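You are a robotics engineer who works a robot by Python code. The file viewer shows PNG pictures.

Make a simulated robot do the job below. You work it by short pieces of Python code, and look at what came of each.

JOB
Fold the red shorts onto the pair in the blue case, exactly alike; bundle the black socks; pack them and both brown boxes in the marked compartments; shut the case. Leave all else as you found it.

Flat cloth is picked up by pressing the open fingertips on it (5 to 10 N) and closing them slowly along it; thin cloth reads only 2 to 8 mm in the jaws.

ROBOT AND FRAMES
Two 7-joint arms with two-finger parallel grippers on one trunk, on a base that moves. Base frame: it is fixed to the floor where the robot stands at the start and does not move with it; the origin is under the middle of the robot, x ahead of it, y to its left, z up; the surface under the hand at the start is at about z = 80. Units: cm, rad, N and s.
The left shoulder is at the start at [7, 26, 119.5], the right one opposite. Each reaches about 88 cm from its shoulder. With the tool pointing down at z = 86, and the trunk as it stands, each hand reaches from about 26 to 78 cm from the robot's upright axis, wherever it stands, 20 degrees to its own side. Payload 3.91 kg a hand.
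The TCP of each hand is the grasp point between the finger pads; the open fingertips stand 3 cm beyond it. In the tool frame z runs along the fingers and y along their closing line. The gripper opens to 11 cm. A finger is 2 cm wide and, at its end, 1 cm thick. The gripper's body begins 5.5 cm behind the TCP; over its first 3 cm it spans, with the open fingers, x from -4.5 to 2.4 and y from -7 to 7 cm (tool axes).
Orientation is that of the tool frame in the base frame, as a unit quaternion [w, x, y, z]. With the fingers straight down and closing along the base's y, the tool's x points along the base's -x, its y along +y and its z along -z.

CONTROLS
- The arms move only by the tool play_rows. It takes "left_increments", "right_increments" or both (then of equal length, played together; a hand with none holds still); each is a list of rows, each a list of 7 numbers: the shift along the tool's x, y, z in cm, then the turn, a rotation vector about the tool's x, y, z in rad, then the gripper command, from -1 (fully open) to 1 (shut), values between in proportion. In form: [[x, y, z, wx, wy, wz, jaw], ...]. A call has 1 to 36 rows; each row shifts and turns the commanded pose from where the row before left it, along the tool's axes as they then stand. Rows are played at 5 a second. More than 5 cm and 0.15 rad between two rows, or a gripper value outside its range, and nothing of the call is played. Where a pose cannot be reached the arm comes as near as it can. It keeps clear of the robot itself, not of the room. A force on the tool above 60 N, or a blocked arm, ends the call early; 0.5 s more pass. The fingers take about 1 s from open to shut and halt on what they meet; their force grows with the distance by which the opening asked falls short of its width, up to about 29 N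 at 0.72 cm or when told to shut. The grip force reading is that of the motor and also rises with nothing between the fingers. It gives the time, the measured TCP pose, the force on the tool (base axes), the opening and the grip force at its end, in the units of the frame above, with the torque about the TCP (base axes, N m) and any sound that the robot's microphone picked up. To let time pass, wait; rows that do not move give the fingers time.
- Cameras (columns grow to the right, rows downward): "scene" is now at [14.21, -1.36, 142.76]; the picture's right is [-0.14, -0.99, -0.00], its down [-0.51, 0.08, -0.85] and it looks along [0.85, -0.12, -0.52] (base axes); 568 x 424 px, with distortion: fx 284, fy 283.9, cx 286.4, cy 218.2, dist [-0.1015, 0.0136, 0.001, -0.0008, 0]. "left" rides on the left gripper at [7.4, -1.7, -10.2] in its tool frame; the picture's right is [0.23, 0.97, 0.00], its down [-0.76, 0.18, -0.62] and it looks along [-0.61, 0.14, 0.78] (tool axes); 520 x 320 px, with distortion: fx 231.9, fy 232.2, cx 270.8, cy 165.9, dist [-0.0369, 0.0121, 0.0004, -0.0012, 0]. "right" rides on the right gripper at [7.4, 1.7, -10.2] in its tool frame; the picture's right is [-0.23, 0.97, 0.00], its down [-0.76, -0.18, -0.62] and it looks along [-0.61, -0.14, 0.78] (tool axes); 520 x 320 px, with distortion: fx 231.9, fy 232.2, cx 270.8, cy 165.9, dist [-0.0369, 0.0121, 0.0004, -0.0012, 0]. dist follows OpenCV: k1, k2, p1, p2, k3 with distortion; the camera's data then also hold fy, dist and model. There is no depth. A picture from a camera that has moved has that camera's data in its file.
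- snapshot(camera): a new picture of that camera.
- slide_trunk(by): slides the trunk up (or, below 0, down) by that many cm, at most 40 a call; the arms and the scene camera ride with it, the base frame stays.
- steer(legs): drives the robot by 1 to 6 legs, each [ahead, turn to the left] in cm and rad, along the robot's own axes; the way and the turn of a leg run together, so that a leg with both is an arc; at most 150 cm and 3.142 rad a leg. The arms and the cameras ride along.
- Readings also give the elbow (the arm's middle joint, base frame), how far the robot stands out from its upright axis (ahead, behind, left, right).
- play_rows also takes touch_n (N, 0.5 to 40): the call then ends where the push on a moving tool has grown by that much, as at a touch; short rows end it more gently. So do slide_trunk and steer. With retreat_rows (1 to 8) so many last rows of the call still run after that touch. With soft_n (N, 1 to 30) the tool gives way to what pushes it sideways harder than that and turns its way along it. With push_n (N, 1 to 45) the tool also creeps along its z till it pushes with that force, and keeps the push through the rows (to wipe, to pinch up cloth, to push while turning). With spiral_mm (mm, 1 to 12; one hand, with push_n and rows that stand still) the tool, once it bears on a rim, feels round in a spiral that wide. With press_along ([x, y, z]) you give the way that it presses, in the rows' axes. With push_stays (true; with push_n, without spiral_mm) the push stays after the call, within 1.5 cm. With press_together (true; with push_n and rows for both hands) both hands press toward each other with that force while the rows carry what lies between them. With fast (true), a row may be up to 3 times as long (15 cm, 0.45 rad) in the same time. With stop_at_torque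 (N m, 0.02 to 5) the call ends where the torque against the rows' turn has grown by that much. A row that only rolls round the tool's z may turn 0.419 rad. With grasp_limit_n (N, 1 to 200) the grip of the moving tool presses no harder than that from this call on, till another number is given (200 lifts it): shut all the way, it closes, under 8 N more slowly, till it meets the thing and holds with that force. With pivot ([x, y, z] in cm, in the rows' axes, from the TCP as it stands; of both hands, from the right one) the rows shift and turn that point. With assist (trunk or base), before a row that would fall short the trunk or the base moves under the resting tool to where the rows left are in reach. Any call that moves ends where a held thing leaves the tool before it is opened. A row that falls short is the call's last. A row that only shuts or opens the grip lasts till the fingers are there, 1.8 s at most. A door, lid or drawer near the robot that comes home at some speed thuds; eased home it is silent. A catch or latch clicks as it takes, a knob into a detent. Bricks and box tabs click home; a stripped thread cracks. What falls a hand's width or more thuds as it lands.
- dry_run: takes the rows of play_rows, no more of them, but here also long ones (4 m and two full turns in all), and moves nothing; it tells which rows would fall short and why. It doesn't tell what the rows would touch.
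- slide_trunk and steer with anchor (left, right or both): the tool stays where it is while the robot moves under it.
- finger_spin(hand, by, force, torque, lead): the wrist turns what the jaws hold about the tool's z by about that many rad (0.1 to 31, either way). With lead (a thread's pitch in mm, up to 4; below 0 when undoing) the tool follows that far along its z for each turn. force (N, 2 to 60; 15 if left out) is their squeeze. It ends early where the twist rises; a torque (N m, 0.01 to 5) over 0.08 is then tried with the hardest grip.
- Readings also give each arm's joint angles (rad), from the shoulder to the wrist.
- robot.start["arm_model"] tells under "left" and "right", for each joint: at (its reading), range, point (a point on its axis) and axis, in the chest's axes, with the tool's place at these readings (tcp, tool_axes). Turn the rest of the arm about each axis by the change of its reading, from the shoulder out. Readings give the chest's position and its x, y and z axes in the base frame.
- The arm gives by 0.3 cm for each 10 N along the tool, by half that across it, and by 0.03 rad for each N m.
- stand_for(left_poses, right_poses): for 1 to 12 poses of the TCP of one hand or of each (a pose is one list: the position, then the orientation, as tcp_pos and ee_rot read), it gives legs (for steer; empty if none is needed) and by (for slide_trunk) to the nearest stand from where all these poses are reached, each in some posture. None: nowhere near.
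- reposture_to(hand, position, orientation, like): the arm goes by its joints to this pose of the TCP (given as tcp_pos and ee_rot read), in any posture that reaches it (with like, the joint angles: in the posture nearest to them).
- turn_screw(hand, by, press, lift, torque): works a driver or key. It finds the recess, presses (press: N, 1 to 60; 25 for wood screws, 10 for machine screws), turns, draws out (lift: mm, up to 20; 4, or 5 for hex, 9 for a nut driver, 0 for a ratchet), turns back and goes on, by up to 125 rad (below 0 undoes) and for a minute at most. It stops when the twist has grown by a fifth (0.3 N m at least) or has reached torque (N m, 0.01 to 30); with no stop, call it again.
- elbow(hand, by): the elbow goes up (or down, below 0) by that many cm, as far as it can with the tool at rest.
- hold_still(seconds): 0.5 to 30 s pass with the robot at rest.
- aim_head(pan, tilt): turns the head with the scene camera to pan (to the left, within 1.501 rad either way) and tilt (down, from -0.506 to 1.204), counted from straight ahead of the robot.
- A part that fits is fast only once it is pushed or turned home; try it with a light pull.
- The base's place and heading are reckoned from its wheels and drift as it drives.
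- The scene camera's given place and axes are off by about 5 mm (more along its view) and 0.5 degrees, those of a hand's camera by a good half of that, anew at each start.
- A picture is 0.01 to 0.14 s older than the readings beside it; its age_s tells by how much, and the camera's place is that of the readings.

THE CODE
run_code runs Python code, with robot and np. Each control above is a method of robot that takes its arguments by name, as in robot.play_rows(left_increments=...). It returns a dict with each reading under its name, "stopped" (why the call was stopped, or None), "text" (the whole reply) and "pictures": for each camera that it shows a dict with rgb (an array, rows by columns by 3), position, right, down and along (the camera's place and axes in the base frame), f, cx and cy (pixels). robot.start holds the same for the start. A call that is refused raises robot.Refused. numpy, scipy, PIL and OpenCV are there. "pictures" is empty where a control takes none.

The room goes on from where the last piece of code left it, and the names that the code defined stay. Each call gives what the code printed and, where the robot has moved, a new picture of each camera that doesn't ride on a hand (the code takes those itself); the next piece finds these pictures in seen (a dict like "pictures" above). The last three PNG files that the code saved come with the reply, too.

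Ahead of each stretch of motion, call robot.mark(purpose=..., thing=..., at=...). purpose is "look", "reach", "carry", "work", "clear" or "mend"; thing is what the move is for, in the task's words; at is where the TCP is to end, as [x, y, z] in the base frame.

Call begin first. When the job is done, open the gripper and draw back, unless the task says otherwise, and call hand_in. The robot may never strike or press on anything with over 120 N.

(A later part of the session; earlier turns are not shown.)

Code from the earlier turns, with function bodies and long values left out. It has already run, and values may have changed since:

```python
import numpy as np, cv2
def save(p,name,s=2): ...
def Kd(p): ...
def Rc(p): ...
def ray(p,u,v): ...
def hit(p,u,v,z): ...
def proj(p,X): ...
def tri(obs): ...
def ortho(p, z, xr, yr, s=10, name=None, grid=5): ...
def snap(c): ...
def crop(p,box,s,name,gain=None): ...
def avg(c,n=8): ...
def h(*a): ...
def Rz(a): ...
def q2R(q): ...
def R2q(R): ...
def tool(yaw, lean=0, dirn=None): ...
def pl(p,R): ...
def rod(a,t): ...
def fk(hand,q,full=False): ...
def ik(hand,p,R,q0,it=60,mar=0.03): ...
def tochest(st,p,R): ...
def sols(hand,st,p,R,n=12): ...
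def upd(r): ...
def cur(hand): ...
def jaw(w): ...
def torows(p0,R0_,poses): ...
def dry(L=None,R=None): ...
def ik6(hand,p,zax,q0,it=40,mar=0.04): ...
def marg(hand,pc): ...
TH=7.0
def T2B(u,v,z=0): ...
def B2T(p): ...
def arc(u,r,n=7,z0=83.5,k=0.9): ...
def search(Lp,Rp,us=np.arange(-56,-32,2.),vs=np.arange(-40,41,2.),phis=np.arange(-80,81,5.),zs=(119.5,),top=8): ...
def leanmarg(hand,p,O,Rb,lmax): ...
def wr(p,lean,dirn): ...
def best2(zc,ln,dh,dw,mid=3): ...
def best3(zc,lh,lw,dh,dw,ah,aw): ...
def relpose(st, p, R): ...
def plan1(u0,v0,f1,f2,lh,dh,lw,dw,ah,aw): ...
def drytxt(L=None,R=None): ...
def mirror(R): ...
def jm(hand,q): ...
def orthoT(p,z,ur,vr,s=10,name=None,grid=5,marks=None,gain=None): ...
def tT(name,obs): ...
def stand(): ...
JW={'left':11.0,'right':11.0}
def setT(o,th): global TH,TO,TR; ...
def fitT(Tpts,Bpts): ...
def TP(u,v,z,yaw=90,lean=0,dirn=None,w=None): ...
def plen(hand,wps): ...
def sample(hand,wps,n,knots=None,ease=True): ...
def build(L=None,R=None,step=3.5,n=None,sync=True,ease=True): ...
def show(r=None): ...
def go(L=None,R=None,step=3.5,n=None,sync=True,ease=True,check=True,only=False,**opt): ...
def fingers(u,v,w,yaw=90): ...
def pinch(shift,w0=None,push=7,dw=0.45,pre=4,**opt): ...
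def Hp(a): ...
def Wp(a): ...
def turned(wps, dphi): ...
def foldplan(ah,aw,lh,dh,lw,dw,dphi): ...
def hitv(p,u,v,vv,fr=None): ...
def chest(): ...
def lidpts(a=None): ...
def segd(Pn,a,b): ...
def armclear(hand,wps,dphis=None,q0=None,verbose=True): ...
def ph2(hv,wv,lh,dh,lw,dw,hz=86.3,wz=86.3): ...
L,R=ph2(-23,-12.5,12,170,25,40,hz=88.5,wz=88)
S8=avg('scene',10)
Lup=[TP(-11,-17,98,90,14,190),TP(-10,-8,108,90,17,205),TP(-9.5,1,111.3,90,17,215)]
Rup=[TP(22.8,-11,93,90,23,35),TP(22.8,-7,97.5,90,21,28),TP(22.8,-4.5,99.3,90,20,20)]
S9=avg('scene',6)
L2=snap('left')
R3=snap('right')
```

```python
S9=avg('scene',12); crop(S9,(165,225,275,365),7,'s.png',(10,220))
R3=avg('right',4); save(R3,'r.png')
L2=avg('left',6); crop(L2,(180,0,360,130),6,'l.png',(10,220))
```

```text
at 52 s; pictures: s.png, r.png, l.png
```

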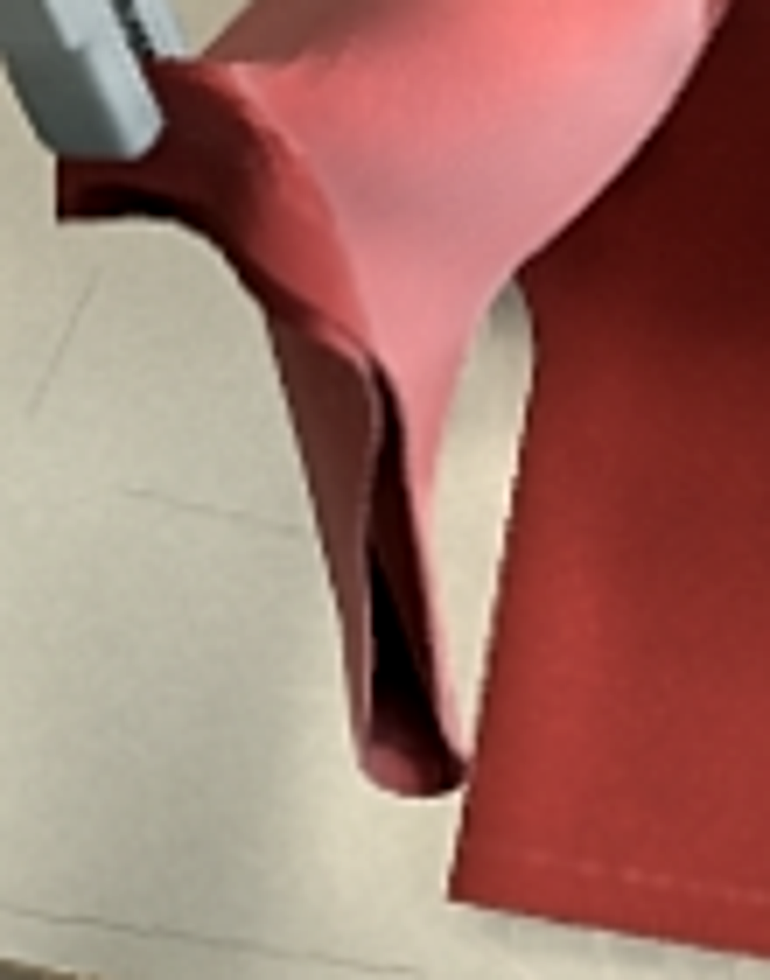

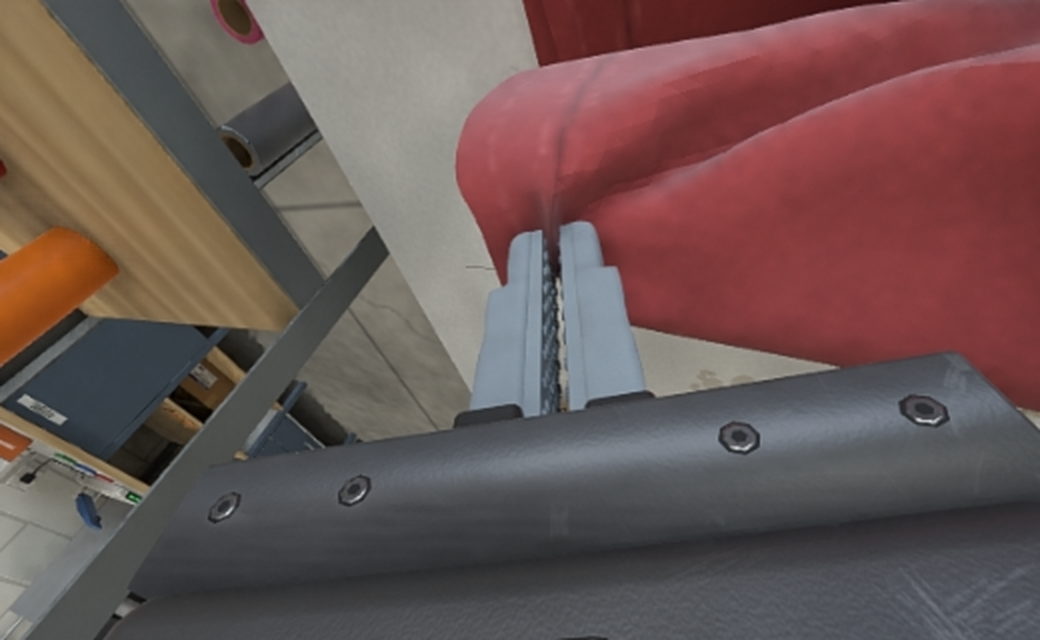

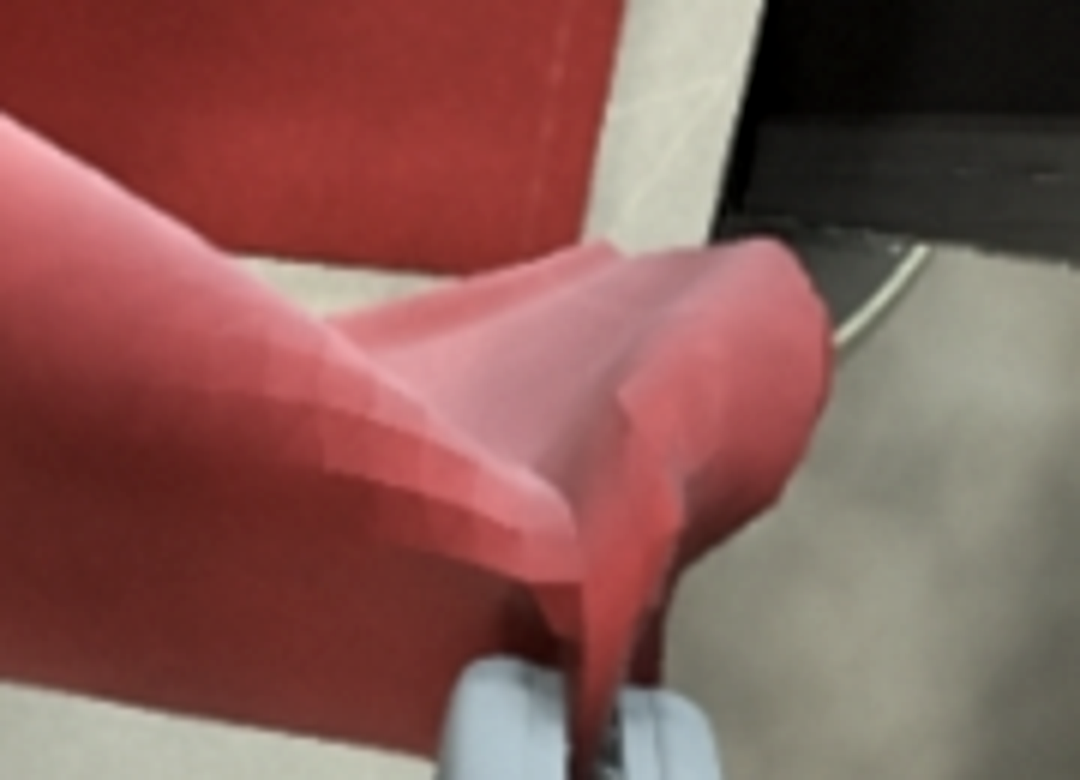

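```python
tT('tip',[(S9,165+467/7-.5,225+775/7-.5),(L2,180+603/6-.5,240/6-.5)])
tT('hem bulge',[(S9,165+372/7-.5,225+360/7-.5),(L2,180+775/6-.5,240/6-.5)])
print(B2T(hit(L2,180+470/6,275/6,80.5)),B2T(hit(L2,180+600/6,140/6,80.5)))
```

```text
tip [-16.53  -4.71  87.51] [0.71, 1.0]
hem bulge [-12.87  -4.96 105.  ] [2.09, 4.18]
[-15.35  -3.2   80.5 ] [-18.27  -7.12  80.5 ]
at 52 s; pictures: none, as the robot has not moved
```

```python
Ld=[TP(-9.7,6,106.5,90,17,212),TP(-10,5,103.6,90,17,210),TP(-10.3,0,102,90,16,205),TP(-10.8,-7,99.3,90,15,195),TP(-11.3,-13,95.8,90,14,185),TP(-11.8,-18,91.5,90,13,175),TP(-12,-20.3,88.3,90,12,170)]
Rd=[TP(22.8,-3,98.5,90,20,20),TP(22.8,-3,98,90,20,22),TP(22.8,-4.5,97.3,90,21,25),TP(22.8,-7,95.7,90,22,29),TP(22.8,-9.5,93.5,90,23,33),TP(22.8,-11.3,90.5,90,24,37),TP(22.8,-12,87.8,90,25,40)]
go(L=Ld,R=Rd,step=1.6,only=True); print(armclear('right',Rd,verbose=False))
robot.mark(purpose='work',thing='red shorts',at=list(Ld[-1][0]))
r=go(L=Ld,R=Rd,step=1.6)
S10=avg('scene',8); L2=snap('left');R3=snap('right'); save(L2,'l.png'); save(R3,'r.png')
orthoT(S10,81.2,(-24,34),(-38,10),17,'o2.png',gain=(10,170))
```

```text
26 rows: every row is in reach
[14.38 11.81 15.03 16.08 11.62]
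>> ["left joints allow a turn about the tool's z of: [2.094, -4.014]", "right joints allow a turn about the tool's z of: [2.094, -4.712]"]
left T [-11.99 -20.35  88.38] zax [-0.2   0.03 -0.98] w 0.4 grip 29.2 F [0.5, 0.5, -0.3]
right T [ 22.76 -11.92  87.78] zax [ 0.33  0.27 -0.9 ] w 0.38 grip 9.8 F [-0.7, -0.2, -0.1]
t 57.9 stopped None stand [-39.05 -17.58   3.68] chest z 119.62 {}
at 58 s; pictures: scene, l.png, r.png, o2.png
```

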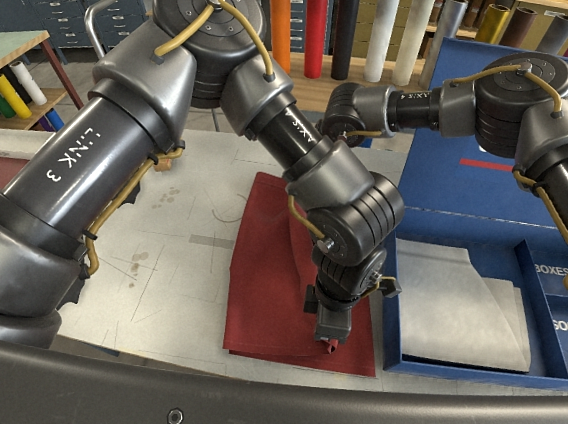

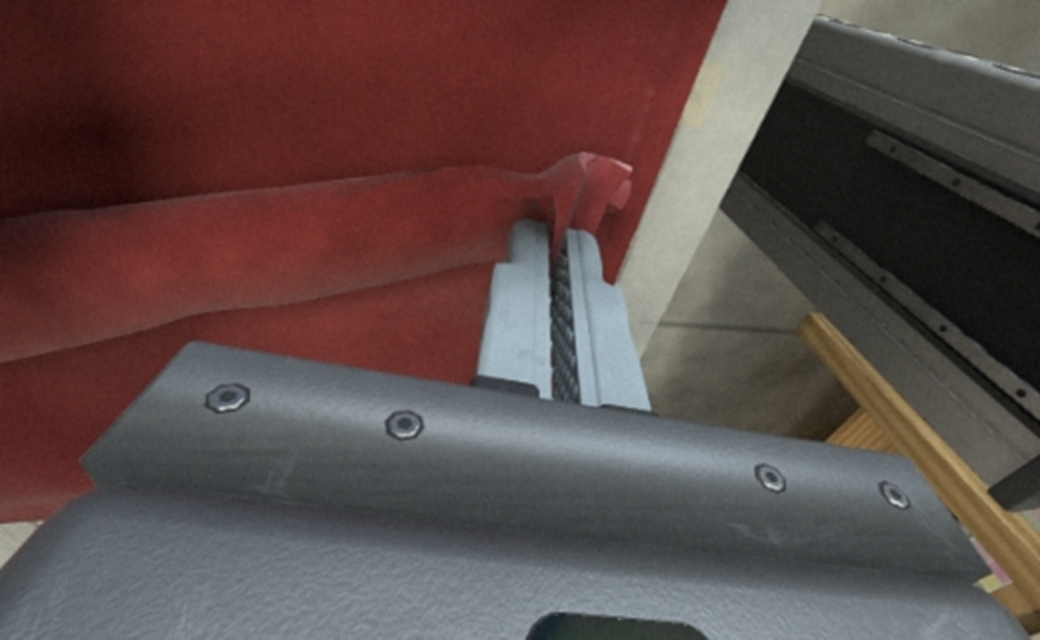

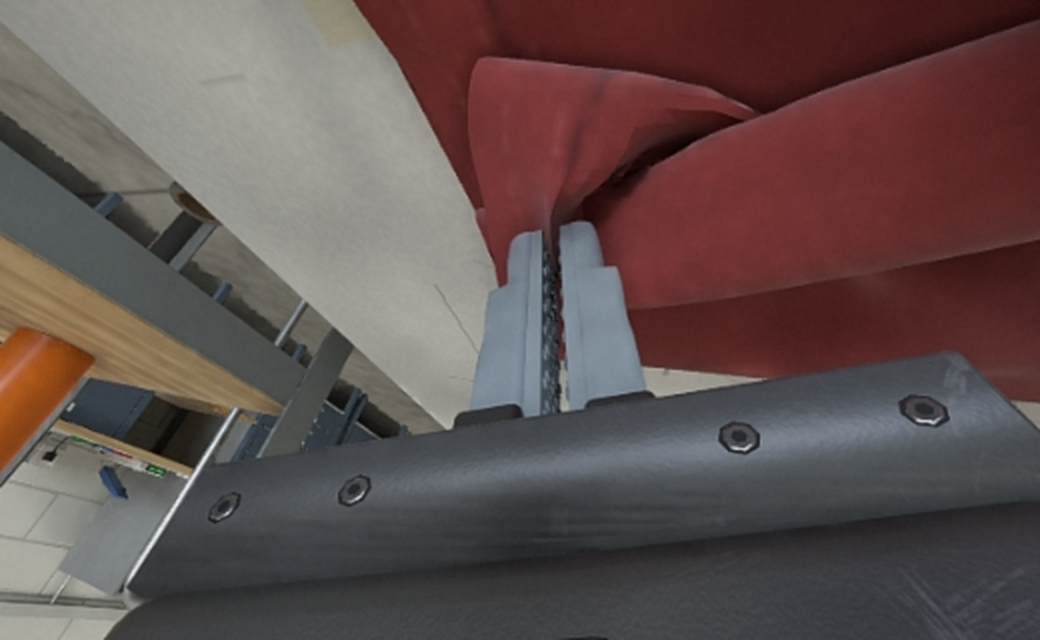

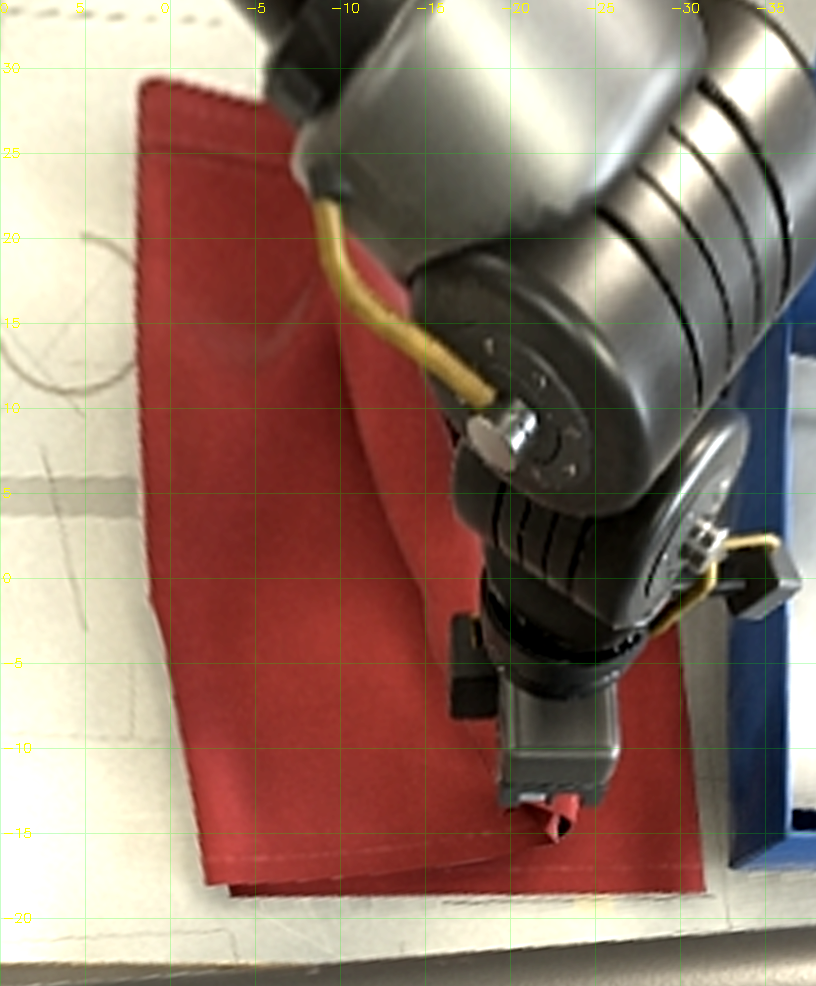

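```python
Ld=[TP(-12,-22.6,87.8,90,12,170)]
Rd=[TP(23.0,-14.8,87.5,90,24,38)]
go(L=Ld,R=Rd,n=6,only=True); print(armclear('right',Rd,verbose=False))
r=go(L=Ld,R=Rd,n=6)
S10=avg('scene',8); L2=snap('left');R3=snap('right'); save(L2,'l.png'); save(R3,'r.png')
orthoT(S10,81.2,(-24,34),(-38,10),17,'o2.png',gain=(10,170))
```

```text
6 rows: every row is in reach
[14.27 10.66 12.88 13.67  9.22]
>> ["left joints allow a turn about the tool's z of: [1.745, -4.014]", "right joints allow a turn about the tool's z of: [1.92, -4.712]"]
left T [-12.04 -22.54  87.78] zax [-0.2   0.04 -0.98] w 0.4 grip 28.9 F [0.5, 0.5, -0.2]
right T [ 23.   -14.86  87.51] zax [ 0.32  0.25 -0.91] w 0.38 grip 9.1 F [-1.0, -0.3, -0.4]
t 59.8 stopped None stand [-39.05 -17.58   3.68] chest z 119.62 {}
at 60 s; pictures: scene, l.png, r.png, o2.png
```

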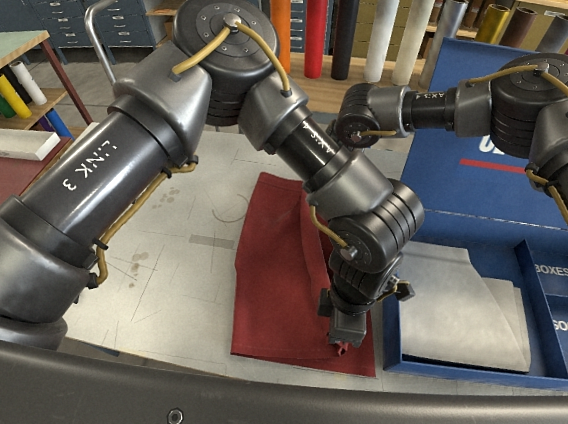

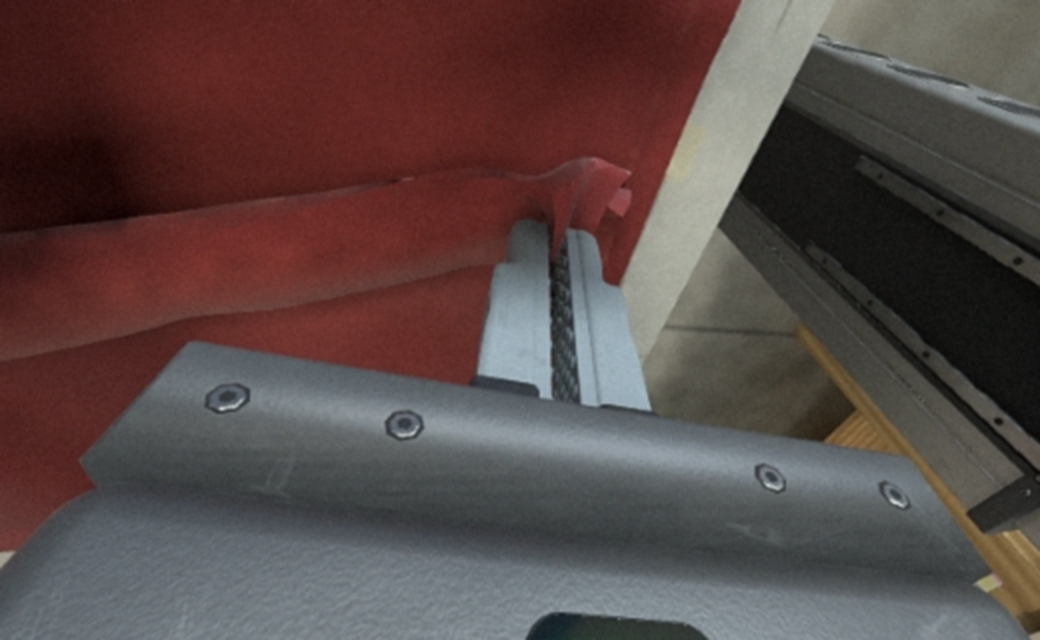

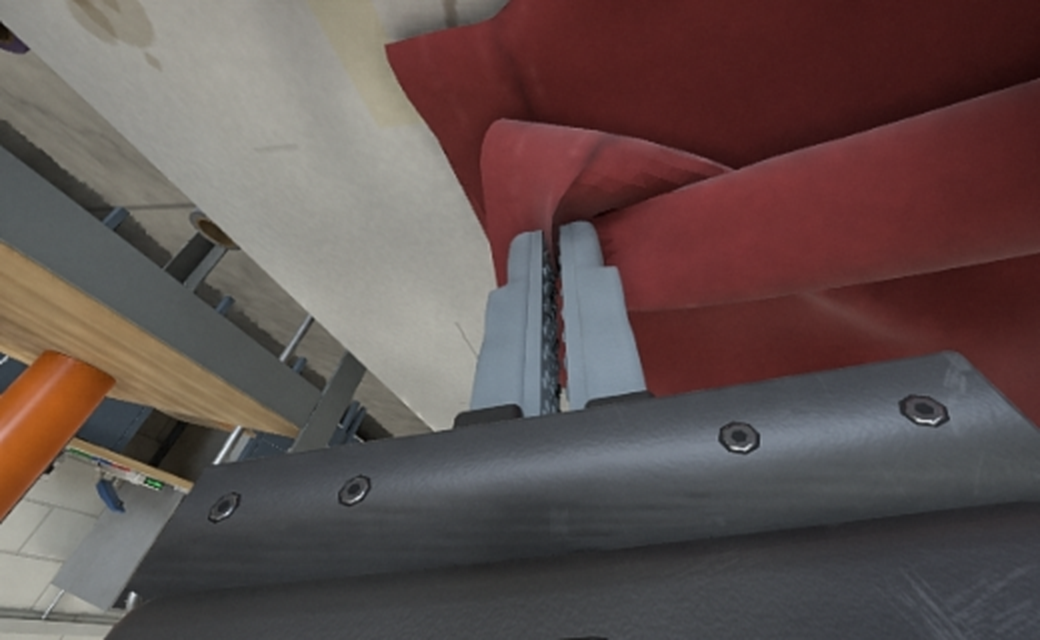

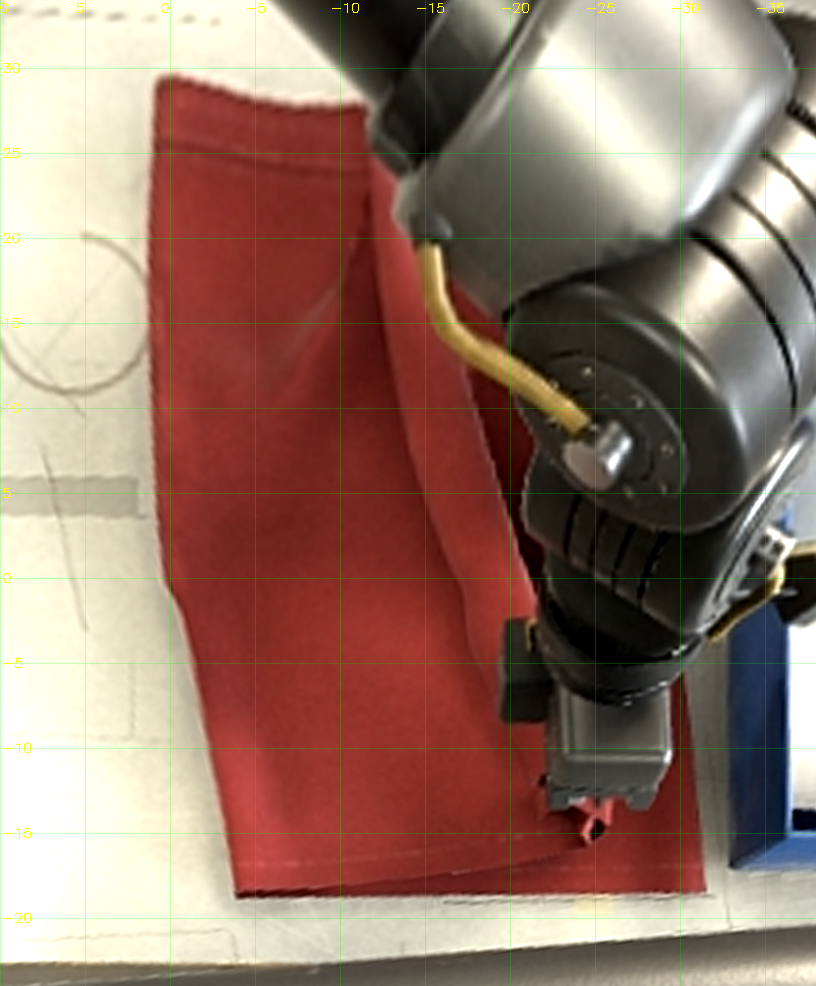

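```python
Ld=[TP(-12,-23.5,87.5,90,12,170)]; Rd=[TP(23.0,-16.3,87.3,90,23,34)]
print(armclear('right',Rd,verbose=False))
r=go(L=Ld,R=Rd,n=3)
robot.mark(purpose='clear',thing='red shorts',at=list(T2B(-12,-26,95)))
Ld=[TP(-12.3,-23.6,87.6,90,12,170,w=2.5),TP(-12.6,-25,88.8,90,12,170,w=3),TP(-12,-26.5,94,90,13,185,w=3)]
Rd=[TP(23.3,-16.3,87.4,90,23,34,w=2.5),TP(23.5,-17.3,88.8,90,22,30,w=3),TP(23,-17.5,94,90,22,25,w=3)]
print(armclear('right',Rd,verbose=False))
kw={}
for k,wps in(('left',Ld),('right',Rd)):
    ps,_=sample(k,wps,10,knots=np.array([4,2,4.]),ease=False); kw[k+'_increments']=torows(*cur(k),ps)
print(robot.dry_run(**kw)['text'])
r=upd(robot.play_rows(**kw)); JW.update(left=3.,right=3.); show(r)
S11=avg('scene',8); L2=snap('left');R3=snap('right'); save(L2,'l.png'); save(R3,'r.png')
orthoT(S11,81.2,(-24,34),(-38,10),17,'o2.png',gain=(10,170))
```

```text
[14.28 10.39 12.29 12.8   8.06]
>> ["left joints allow a turn about the tool's z of: [2.094, -4.014]", "right joints allow a turn about the tool's z of: [1.92, -4.712]"]
left T [-11.93 -23.51  87.57] zax [-0.2   0.04 -0.98] w 0.4 grip 29.0 F [0.3, 0.5, -0.3]
right T [ 22.93 -16.21  87.37] zax [ 0.32  0.22 -0.92] w 0.38 grip 9.4 F [-0.6, 0.0, -0.7]
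t 61.2 stopped None stand [-39.04 -17.58   3.68] chest z 119.69 {}
[14.3  10.39 12.21 12.41  6.69]
every row is in reach
left T [-12.03 -26.51  93.93] zax [-0.22 -0.02 -0.97] w 3.0 grip 0.1 F [0.4, -0.2, -0.2]
right T [ 23.01 -17.54  94.01] zax [ 0.34  0.15 -0.93] w 3.0 grip 0.0 F [-0.4, 0.2, -0.3]
t 63.8 stopped None stand [-39.05 -17.58   3.68] chest z 119.69 {}
at 64 s; pictures: scene, l.png, r.png, o2.png
```

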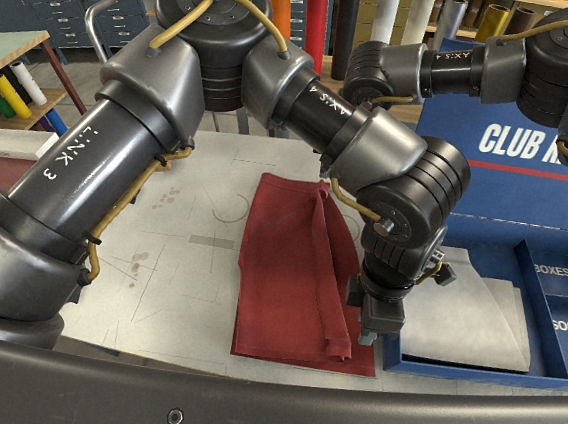

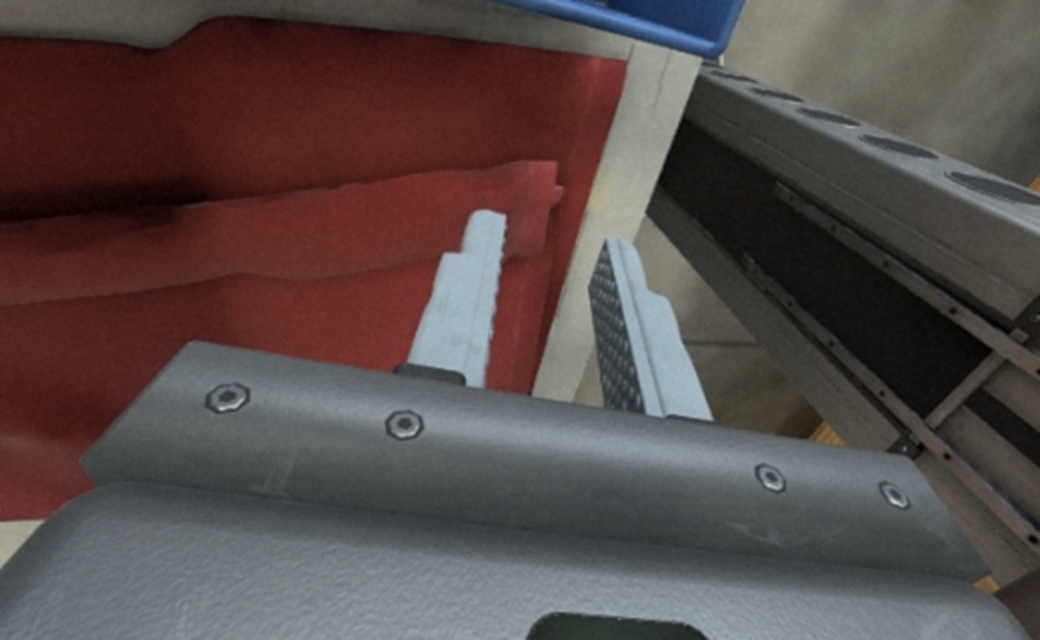

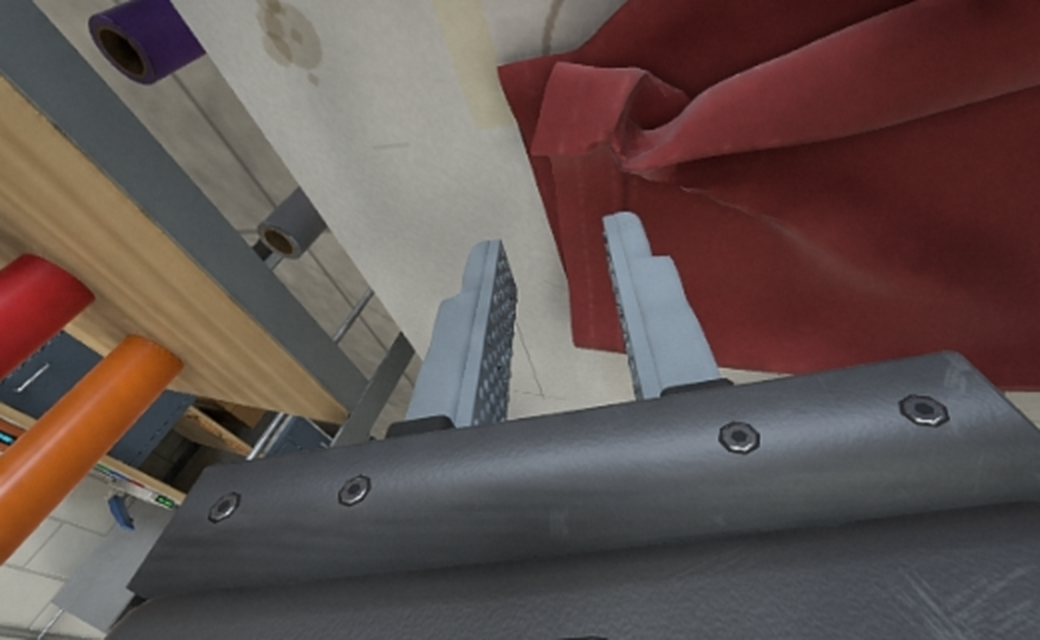

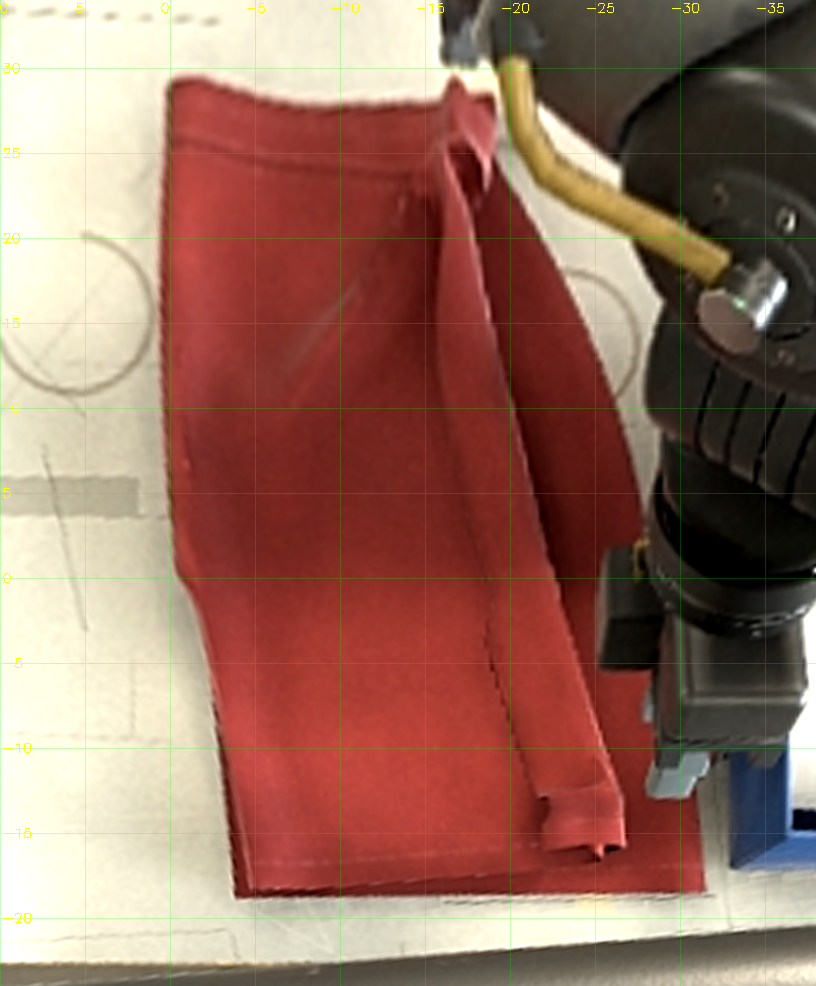

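```python
def brushplan(ll,lr):
    La=[TP(-9,-20,92,97,8,230,w=9),TP(-7,-15.8,87.5,101,ll,281,w=11),TP(-7,-15.8,84.1,101,ll,281)]
    Ra=[TP(19,-14,92,98,10,0,w=9),TP(15.5,-12,87.5,104,lr,284,w=11),TP(15.5,-12,84.2,104,lr,284)]
    Lb=[TP(-7,-27.3,84.1,101,ll,281),TP(-7,-28.3,86,101,ll,281),TP(-7,-27,92,101,ll+8,260)]
    Rb=[TP(15.5,-21.3,84.2,104,lr,284),TP(15.5,-21.8,86,104,lr,284),TP(15.5,-19,92,104,lr,284)]
    return La,Ra,Lb,Rb
for ll,lr in((0,8),(6,8),(12,8)):
    La,Ra,Lb,Rb=brushplan(ll,lr)
    print(ll,lr,armclear('right',Ra+Rb,verbose=False),armclear('left',La+Lb,verbose=False),drytxt([x[:2] for x in La+Lb],[x[:2] for x in Ra+Rb]))
tT('flap notch',h((L2,238,274))+[(S11,*proj(S11,T2B(-4,-18.7,81.2))[0])])
```

```text
0 8 [14.84 13.1  14.46 12.31  5.54] [34.12 26.5  25.28 22.48 20.72] every row is in reach
6 8 [14.84 13.1  14.46 12.31  5.54] [34.25 27.92 26.12 22.9  21.09] every row is in reach
12 8 [14.84 13.1  14.46 12.31  5.54] [35.17 28.33 26.98 23.24 21.45] every row is in reach
flap notch [ -1.89 -18.66  80.16] [17.35, 7.4]
at 64 s; pictures: scene
```

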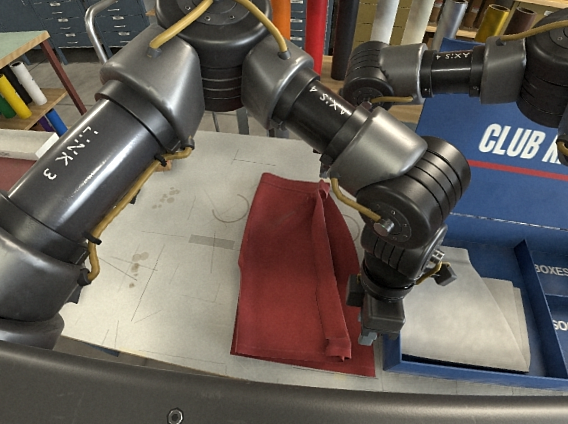

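```python
La,Ra,Lb,Rb=brushplan(5,8)
robot.mark(purpose='mend',thing='red shorts',at=list(La[-1][0]))
r=go(L=La,R=Ra,step=1.6)
S12=avg('scene',2); L2=avg('left',3);R3=avg('right',3); save(L2,'l.png'); save(R3,'r.png')
```

```text
>> ["left joints allow a turn about the tool's z of: [2.094, -3.84]", "right joints allow a turn about the tool's z of: [1.92, -4.538]"]
left T [ -7.12 -15.72  84.06] zax [ 0.01 -0.08 -1.  ] w 10.88 grip 0.1 F [0.2, 0.0, -0.3]
right T [ 15.61 -11.95  84.1 ] zax [ 0.04 -0.13 -0.99] w 10.88 grip 0.0 F [-0.4, -0.3, -0.3]
t 66.7 stopped None stand [-39.04 -17.58   3.68] chest z 119.71 {}
at 67 s; pictures: scene, l.png, r.png
```

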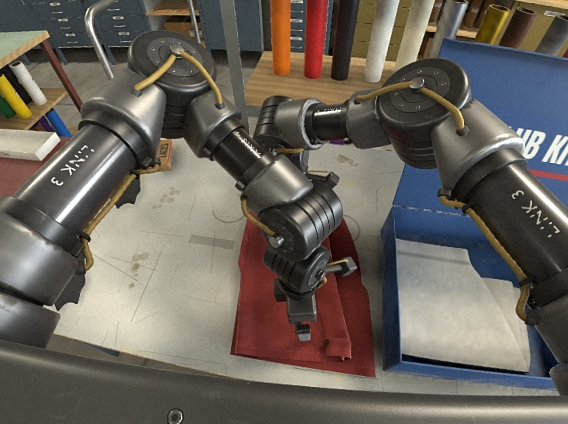

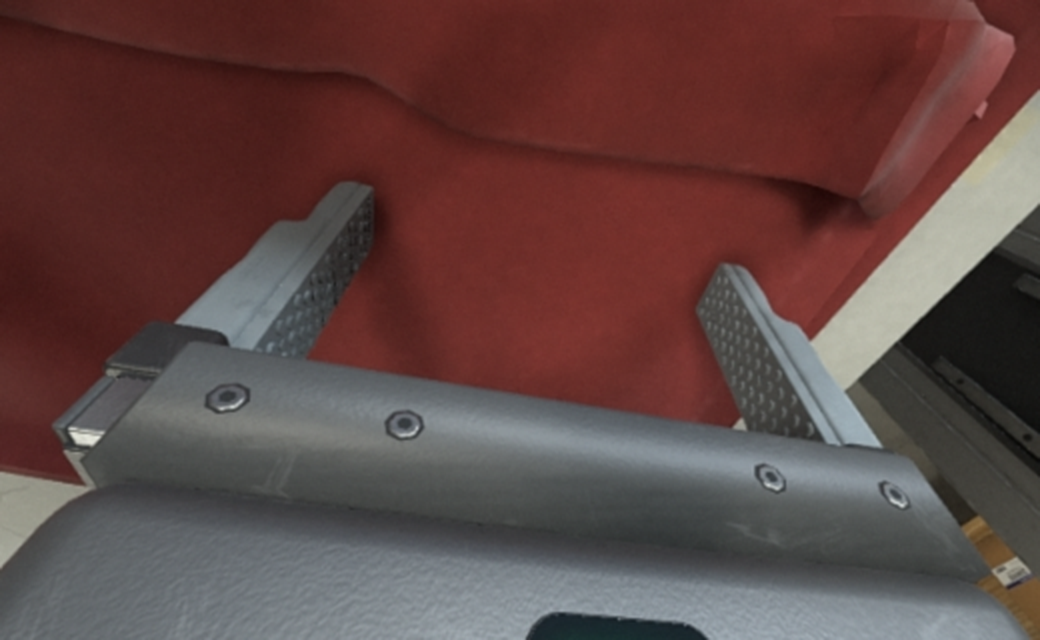

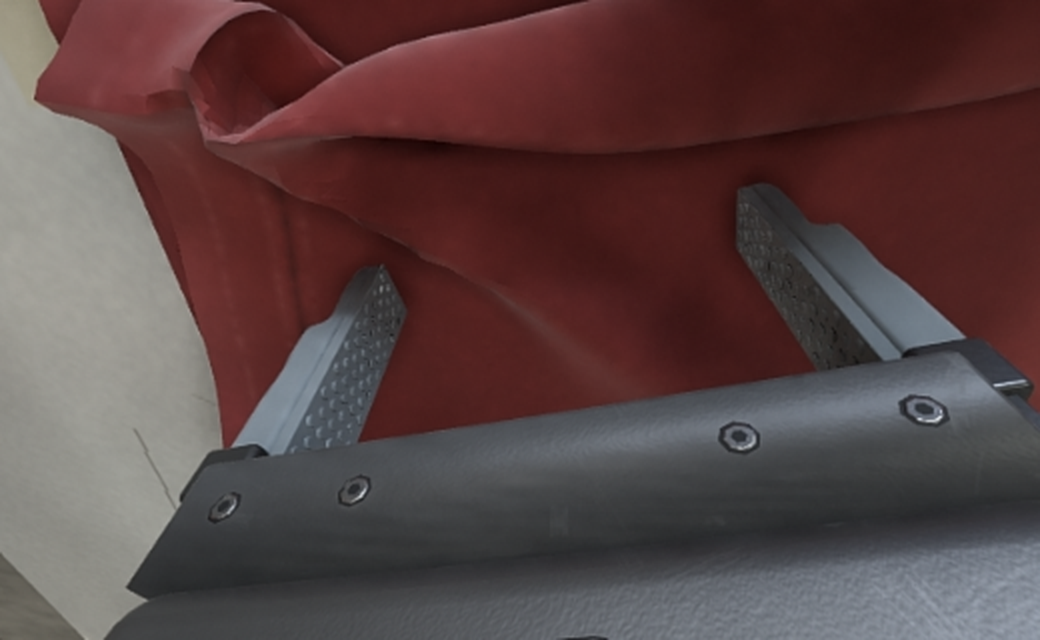

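```python
Lb[0]=TP(-7,-27.3,84.2,101,5,281); Rb[0]=TP(15.5,-21.3,84.3,104,8,284)
robot.mark(purpose='mend',thing='red shorts',at=list(Lb[0][0]))
r=go(L=Lb[:1],R=Rb[:1],step=0.8)
S12=avg('scene',2); L2=avg('left',3);R3=avg('right',3); save(L2,'l.png'); save(R3,'r.png')
orthoT(S12,81.2,(-24,34),(-38,10),17,'o2.png',gain=(10,170))
```

```text
>> ["left joints allow a turn about the tool's z of: [2.094, -3.84]", "right joints allow a turn about the tool's z of: [1.745, -4.363]"]
left T [ -7.01 -27.28  84.21] zax [ 0.02 -0.08 -1.  ] w 10.88 grip 0.2 F [0.3, 0.0, 0.0]
right T [ 15.47 -21.25  84.36] zax [ 0.04 -0.13 -0.99] w 10.88 grip 0.1 F [-0.2, 0.1, -0.1]
t 70.1 stopped None stand [-39.04 -17.58   3.68] chest z 119.75 {}
at 70 s; pictures: scene, l.png, r.png, o2.png
```

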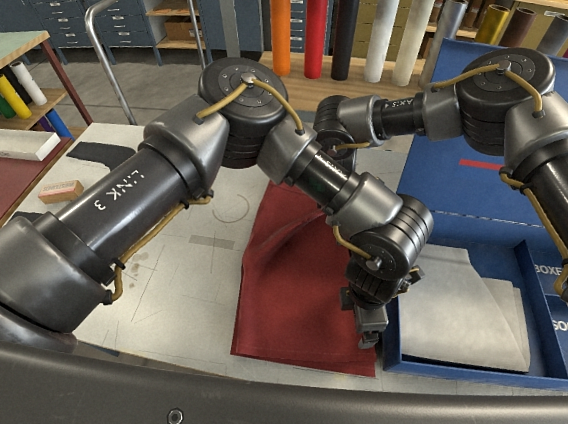

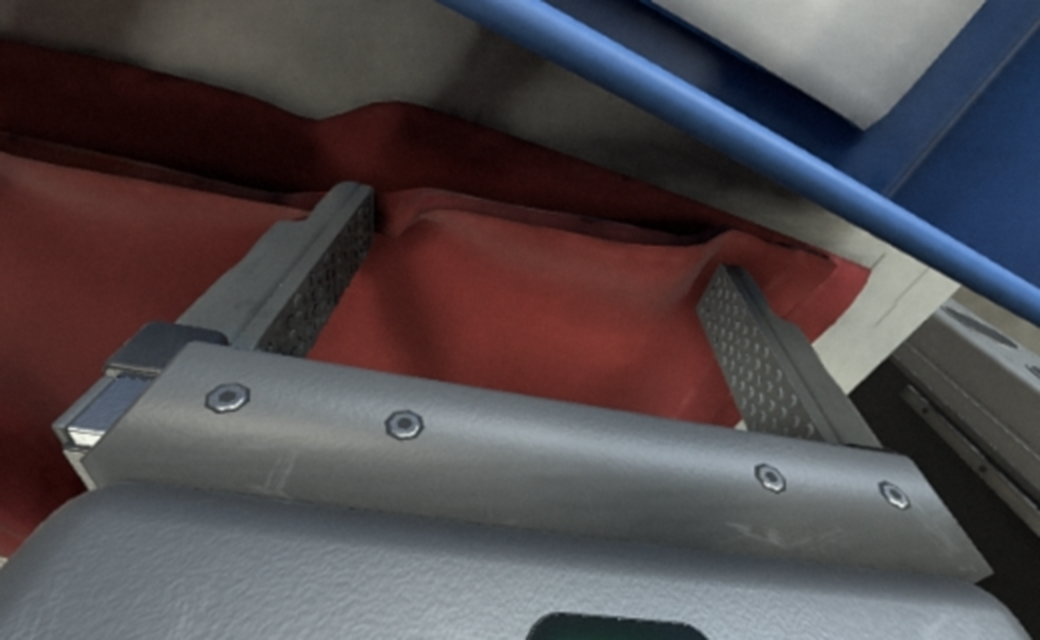

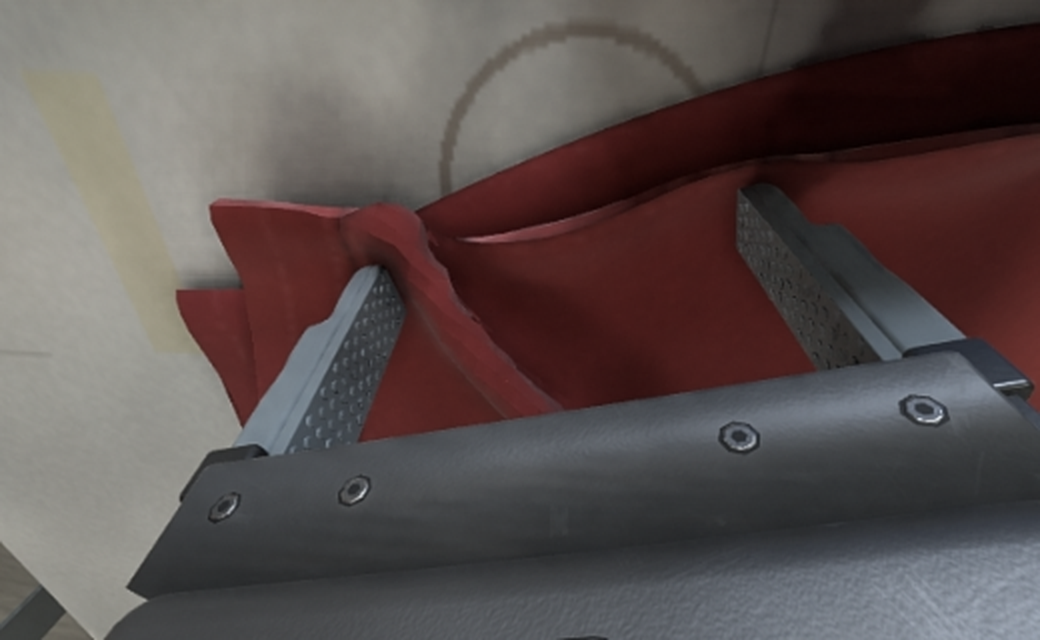

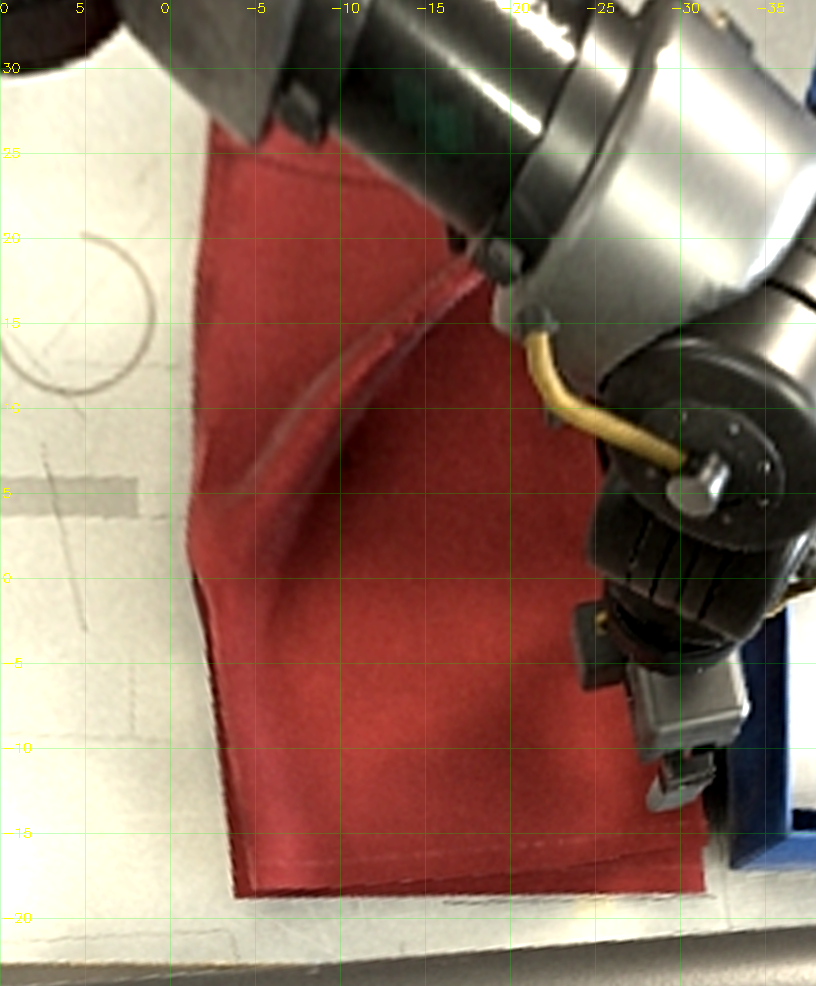

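```python
Lc=[TP(-7,-28.4,85.2,101,5,281),TP(-7,-28,89,100,8,270),TP(-6,-24,98,95,14,220)]
Rc2=[TP(15.5,-21.3,86,104,8,284),TP(15.5,-20.5,90,102,8,290),TP(18,-16,98,95,10,340)]
print(armclear('right',Rc2,verbose=False))
robot.mark(purpose='clear',thing='red shorts',at=list(Lc[-1][0]))
r=go(L=Lc,R=Rc2,step=2)
S12=avg('scene',4); L2=avg('left',3);R3=avg('right',3); save(L2,'l.png'); save(R3,'r.png')
orthoT(S12,81.2,(-24,34),(-38,10),17,'o2.png',gain=(10,170))
```

```text
[14.77 13.12 14.93 12.81  6.03]
>> ["left joints allow a turn about the tool's z of: [2.094, -4.014]", "right joints allow a turn about the tool's z of: [1.571, -4.712]"]
left T [ -6.04 -23.93  98.05] zax [-0.18 -0.16 -0.97] w 10.88 grip 0.0 F [-0.1, 0.1, -0.1]
right T [ 18.07 -15.98  98.02] zax [ 0.16 -0.06 -0.99] w 10.88 grip 0.0 F [0.1, -0.2, -0.3]
t 72.1 stopped None stand [-39.05 -17.58   3.68] chest z 119.66 {}
at 72 s; pictures: scene, l.png, r.png, o2.png
```

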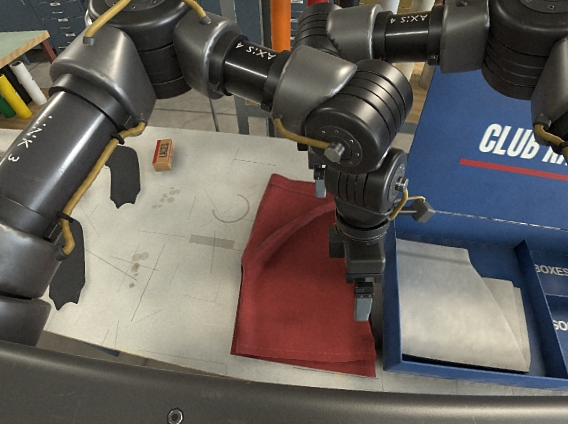

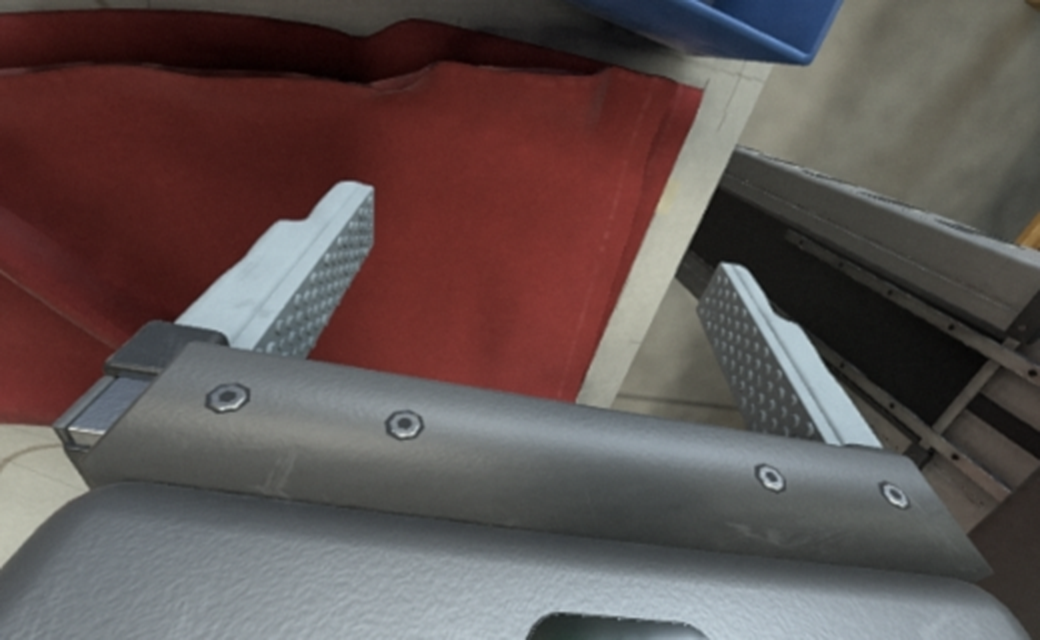

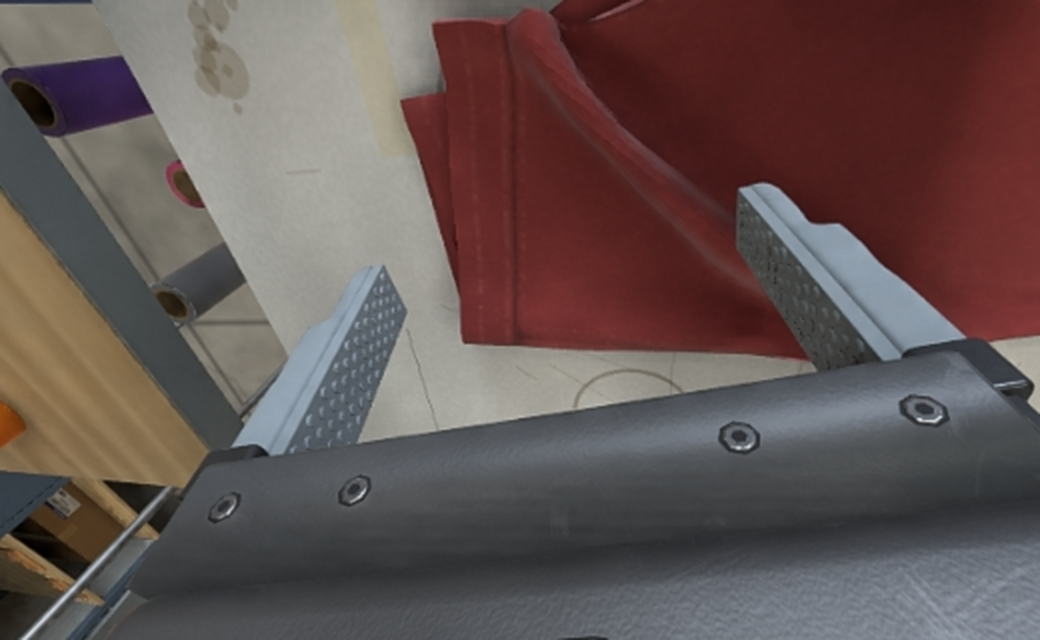

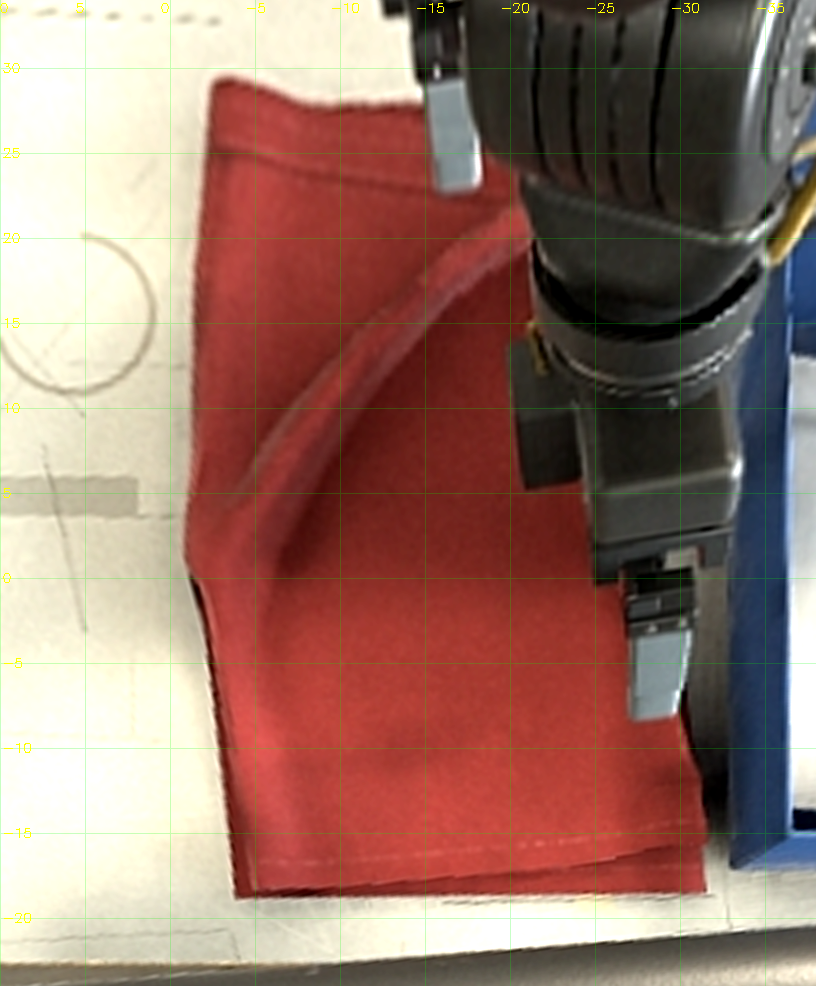

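```python
orthoT(L2,81.2,(-22,22),(-36,-4),22,'o1.png',grid=2,gain=(10,150))
orthoT(R3,81.2,(0,36),(-30,4),24,'o2.png',grid=2,gain=(10,170))
```

```text
at 72 s; pictures: o1.png, o2.png
```

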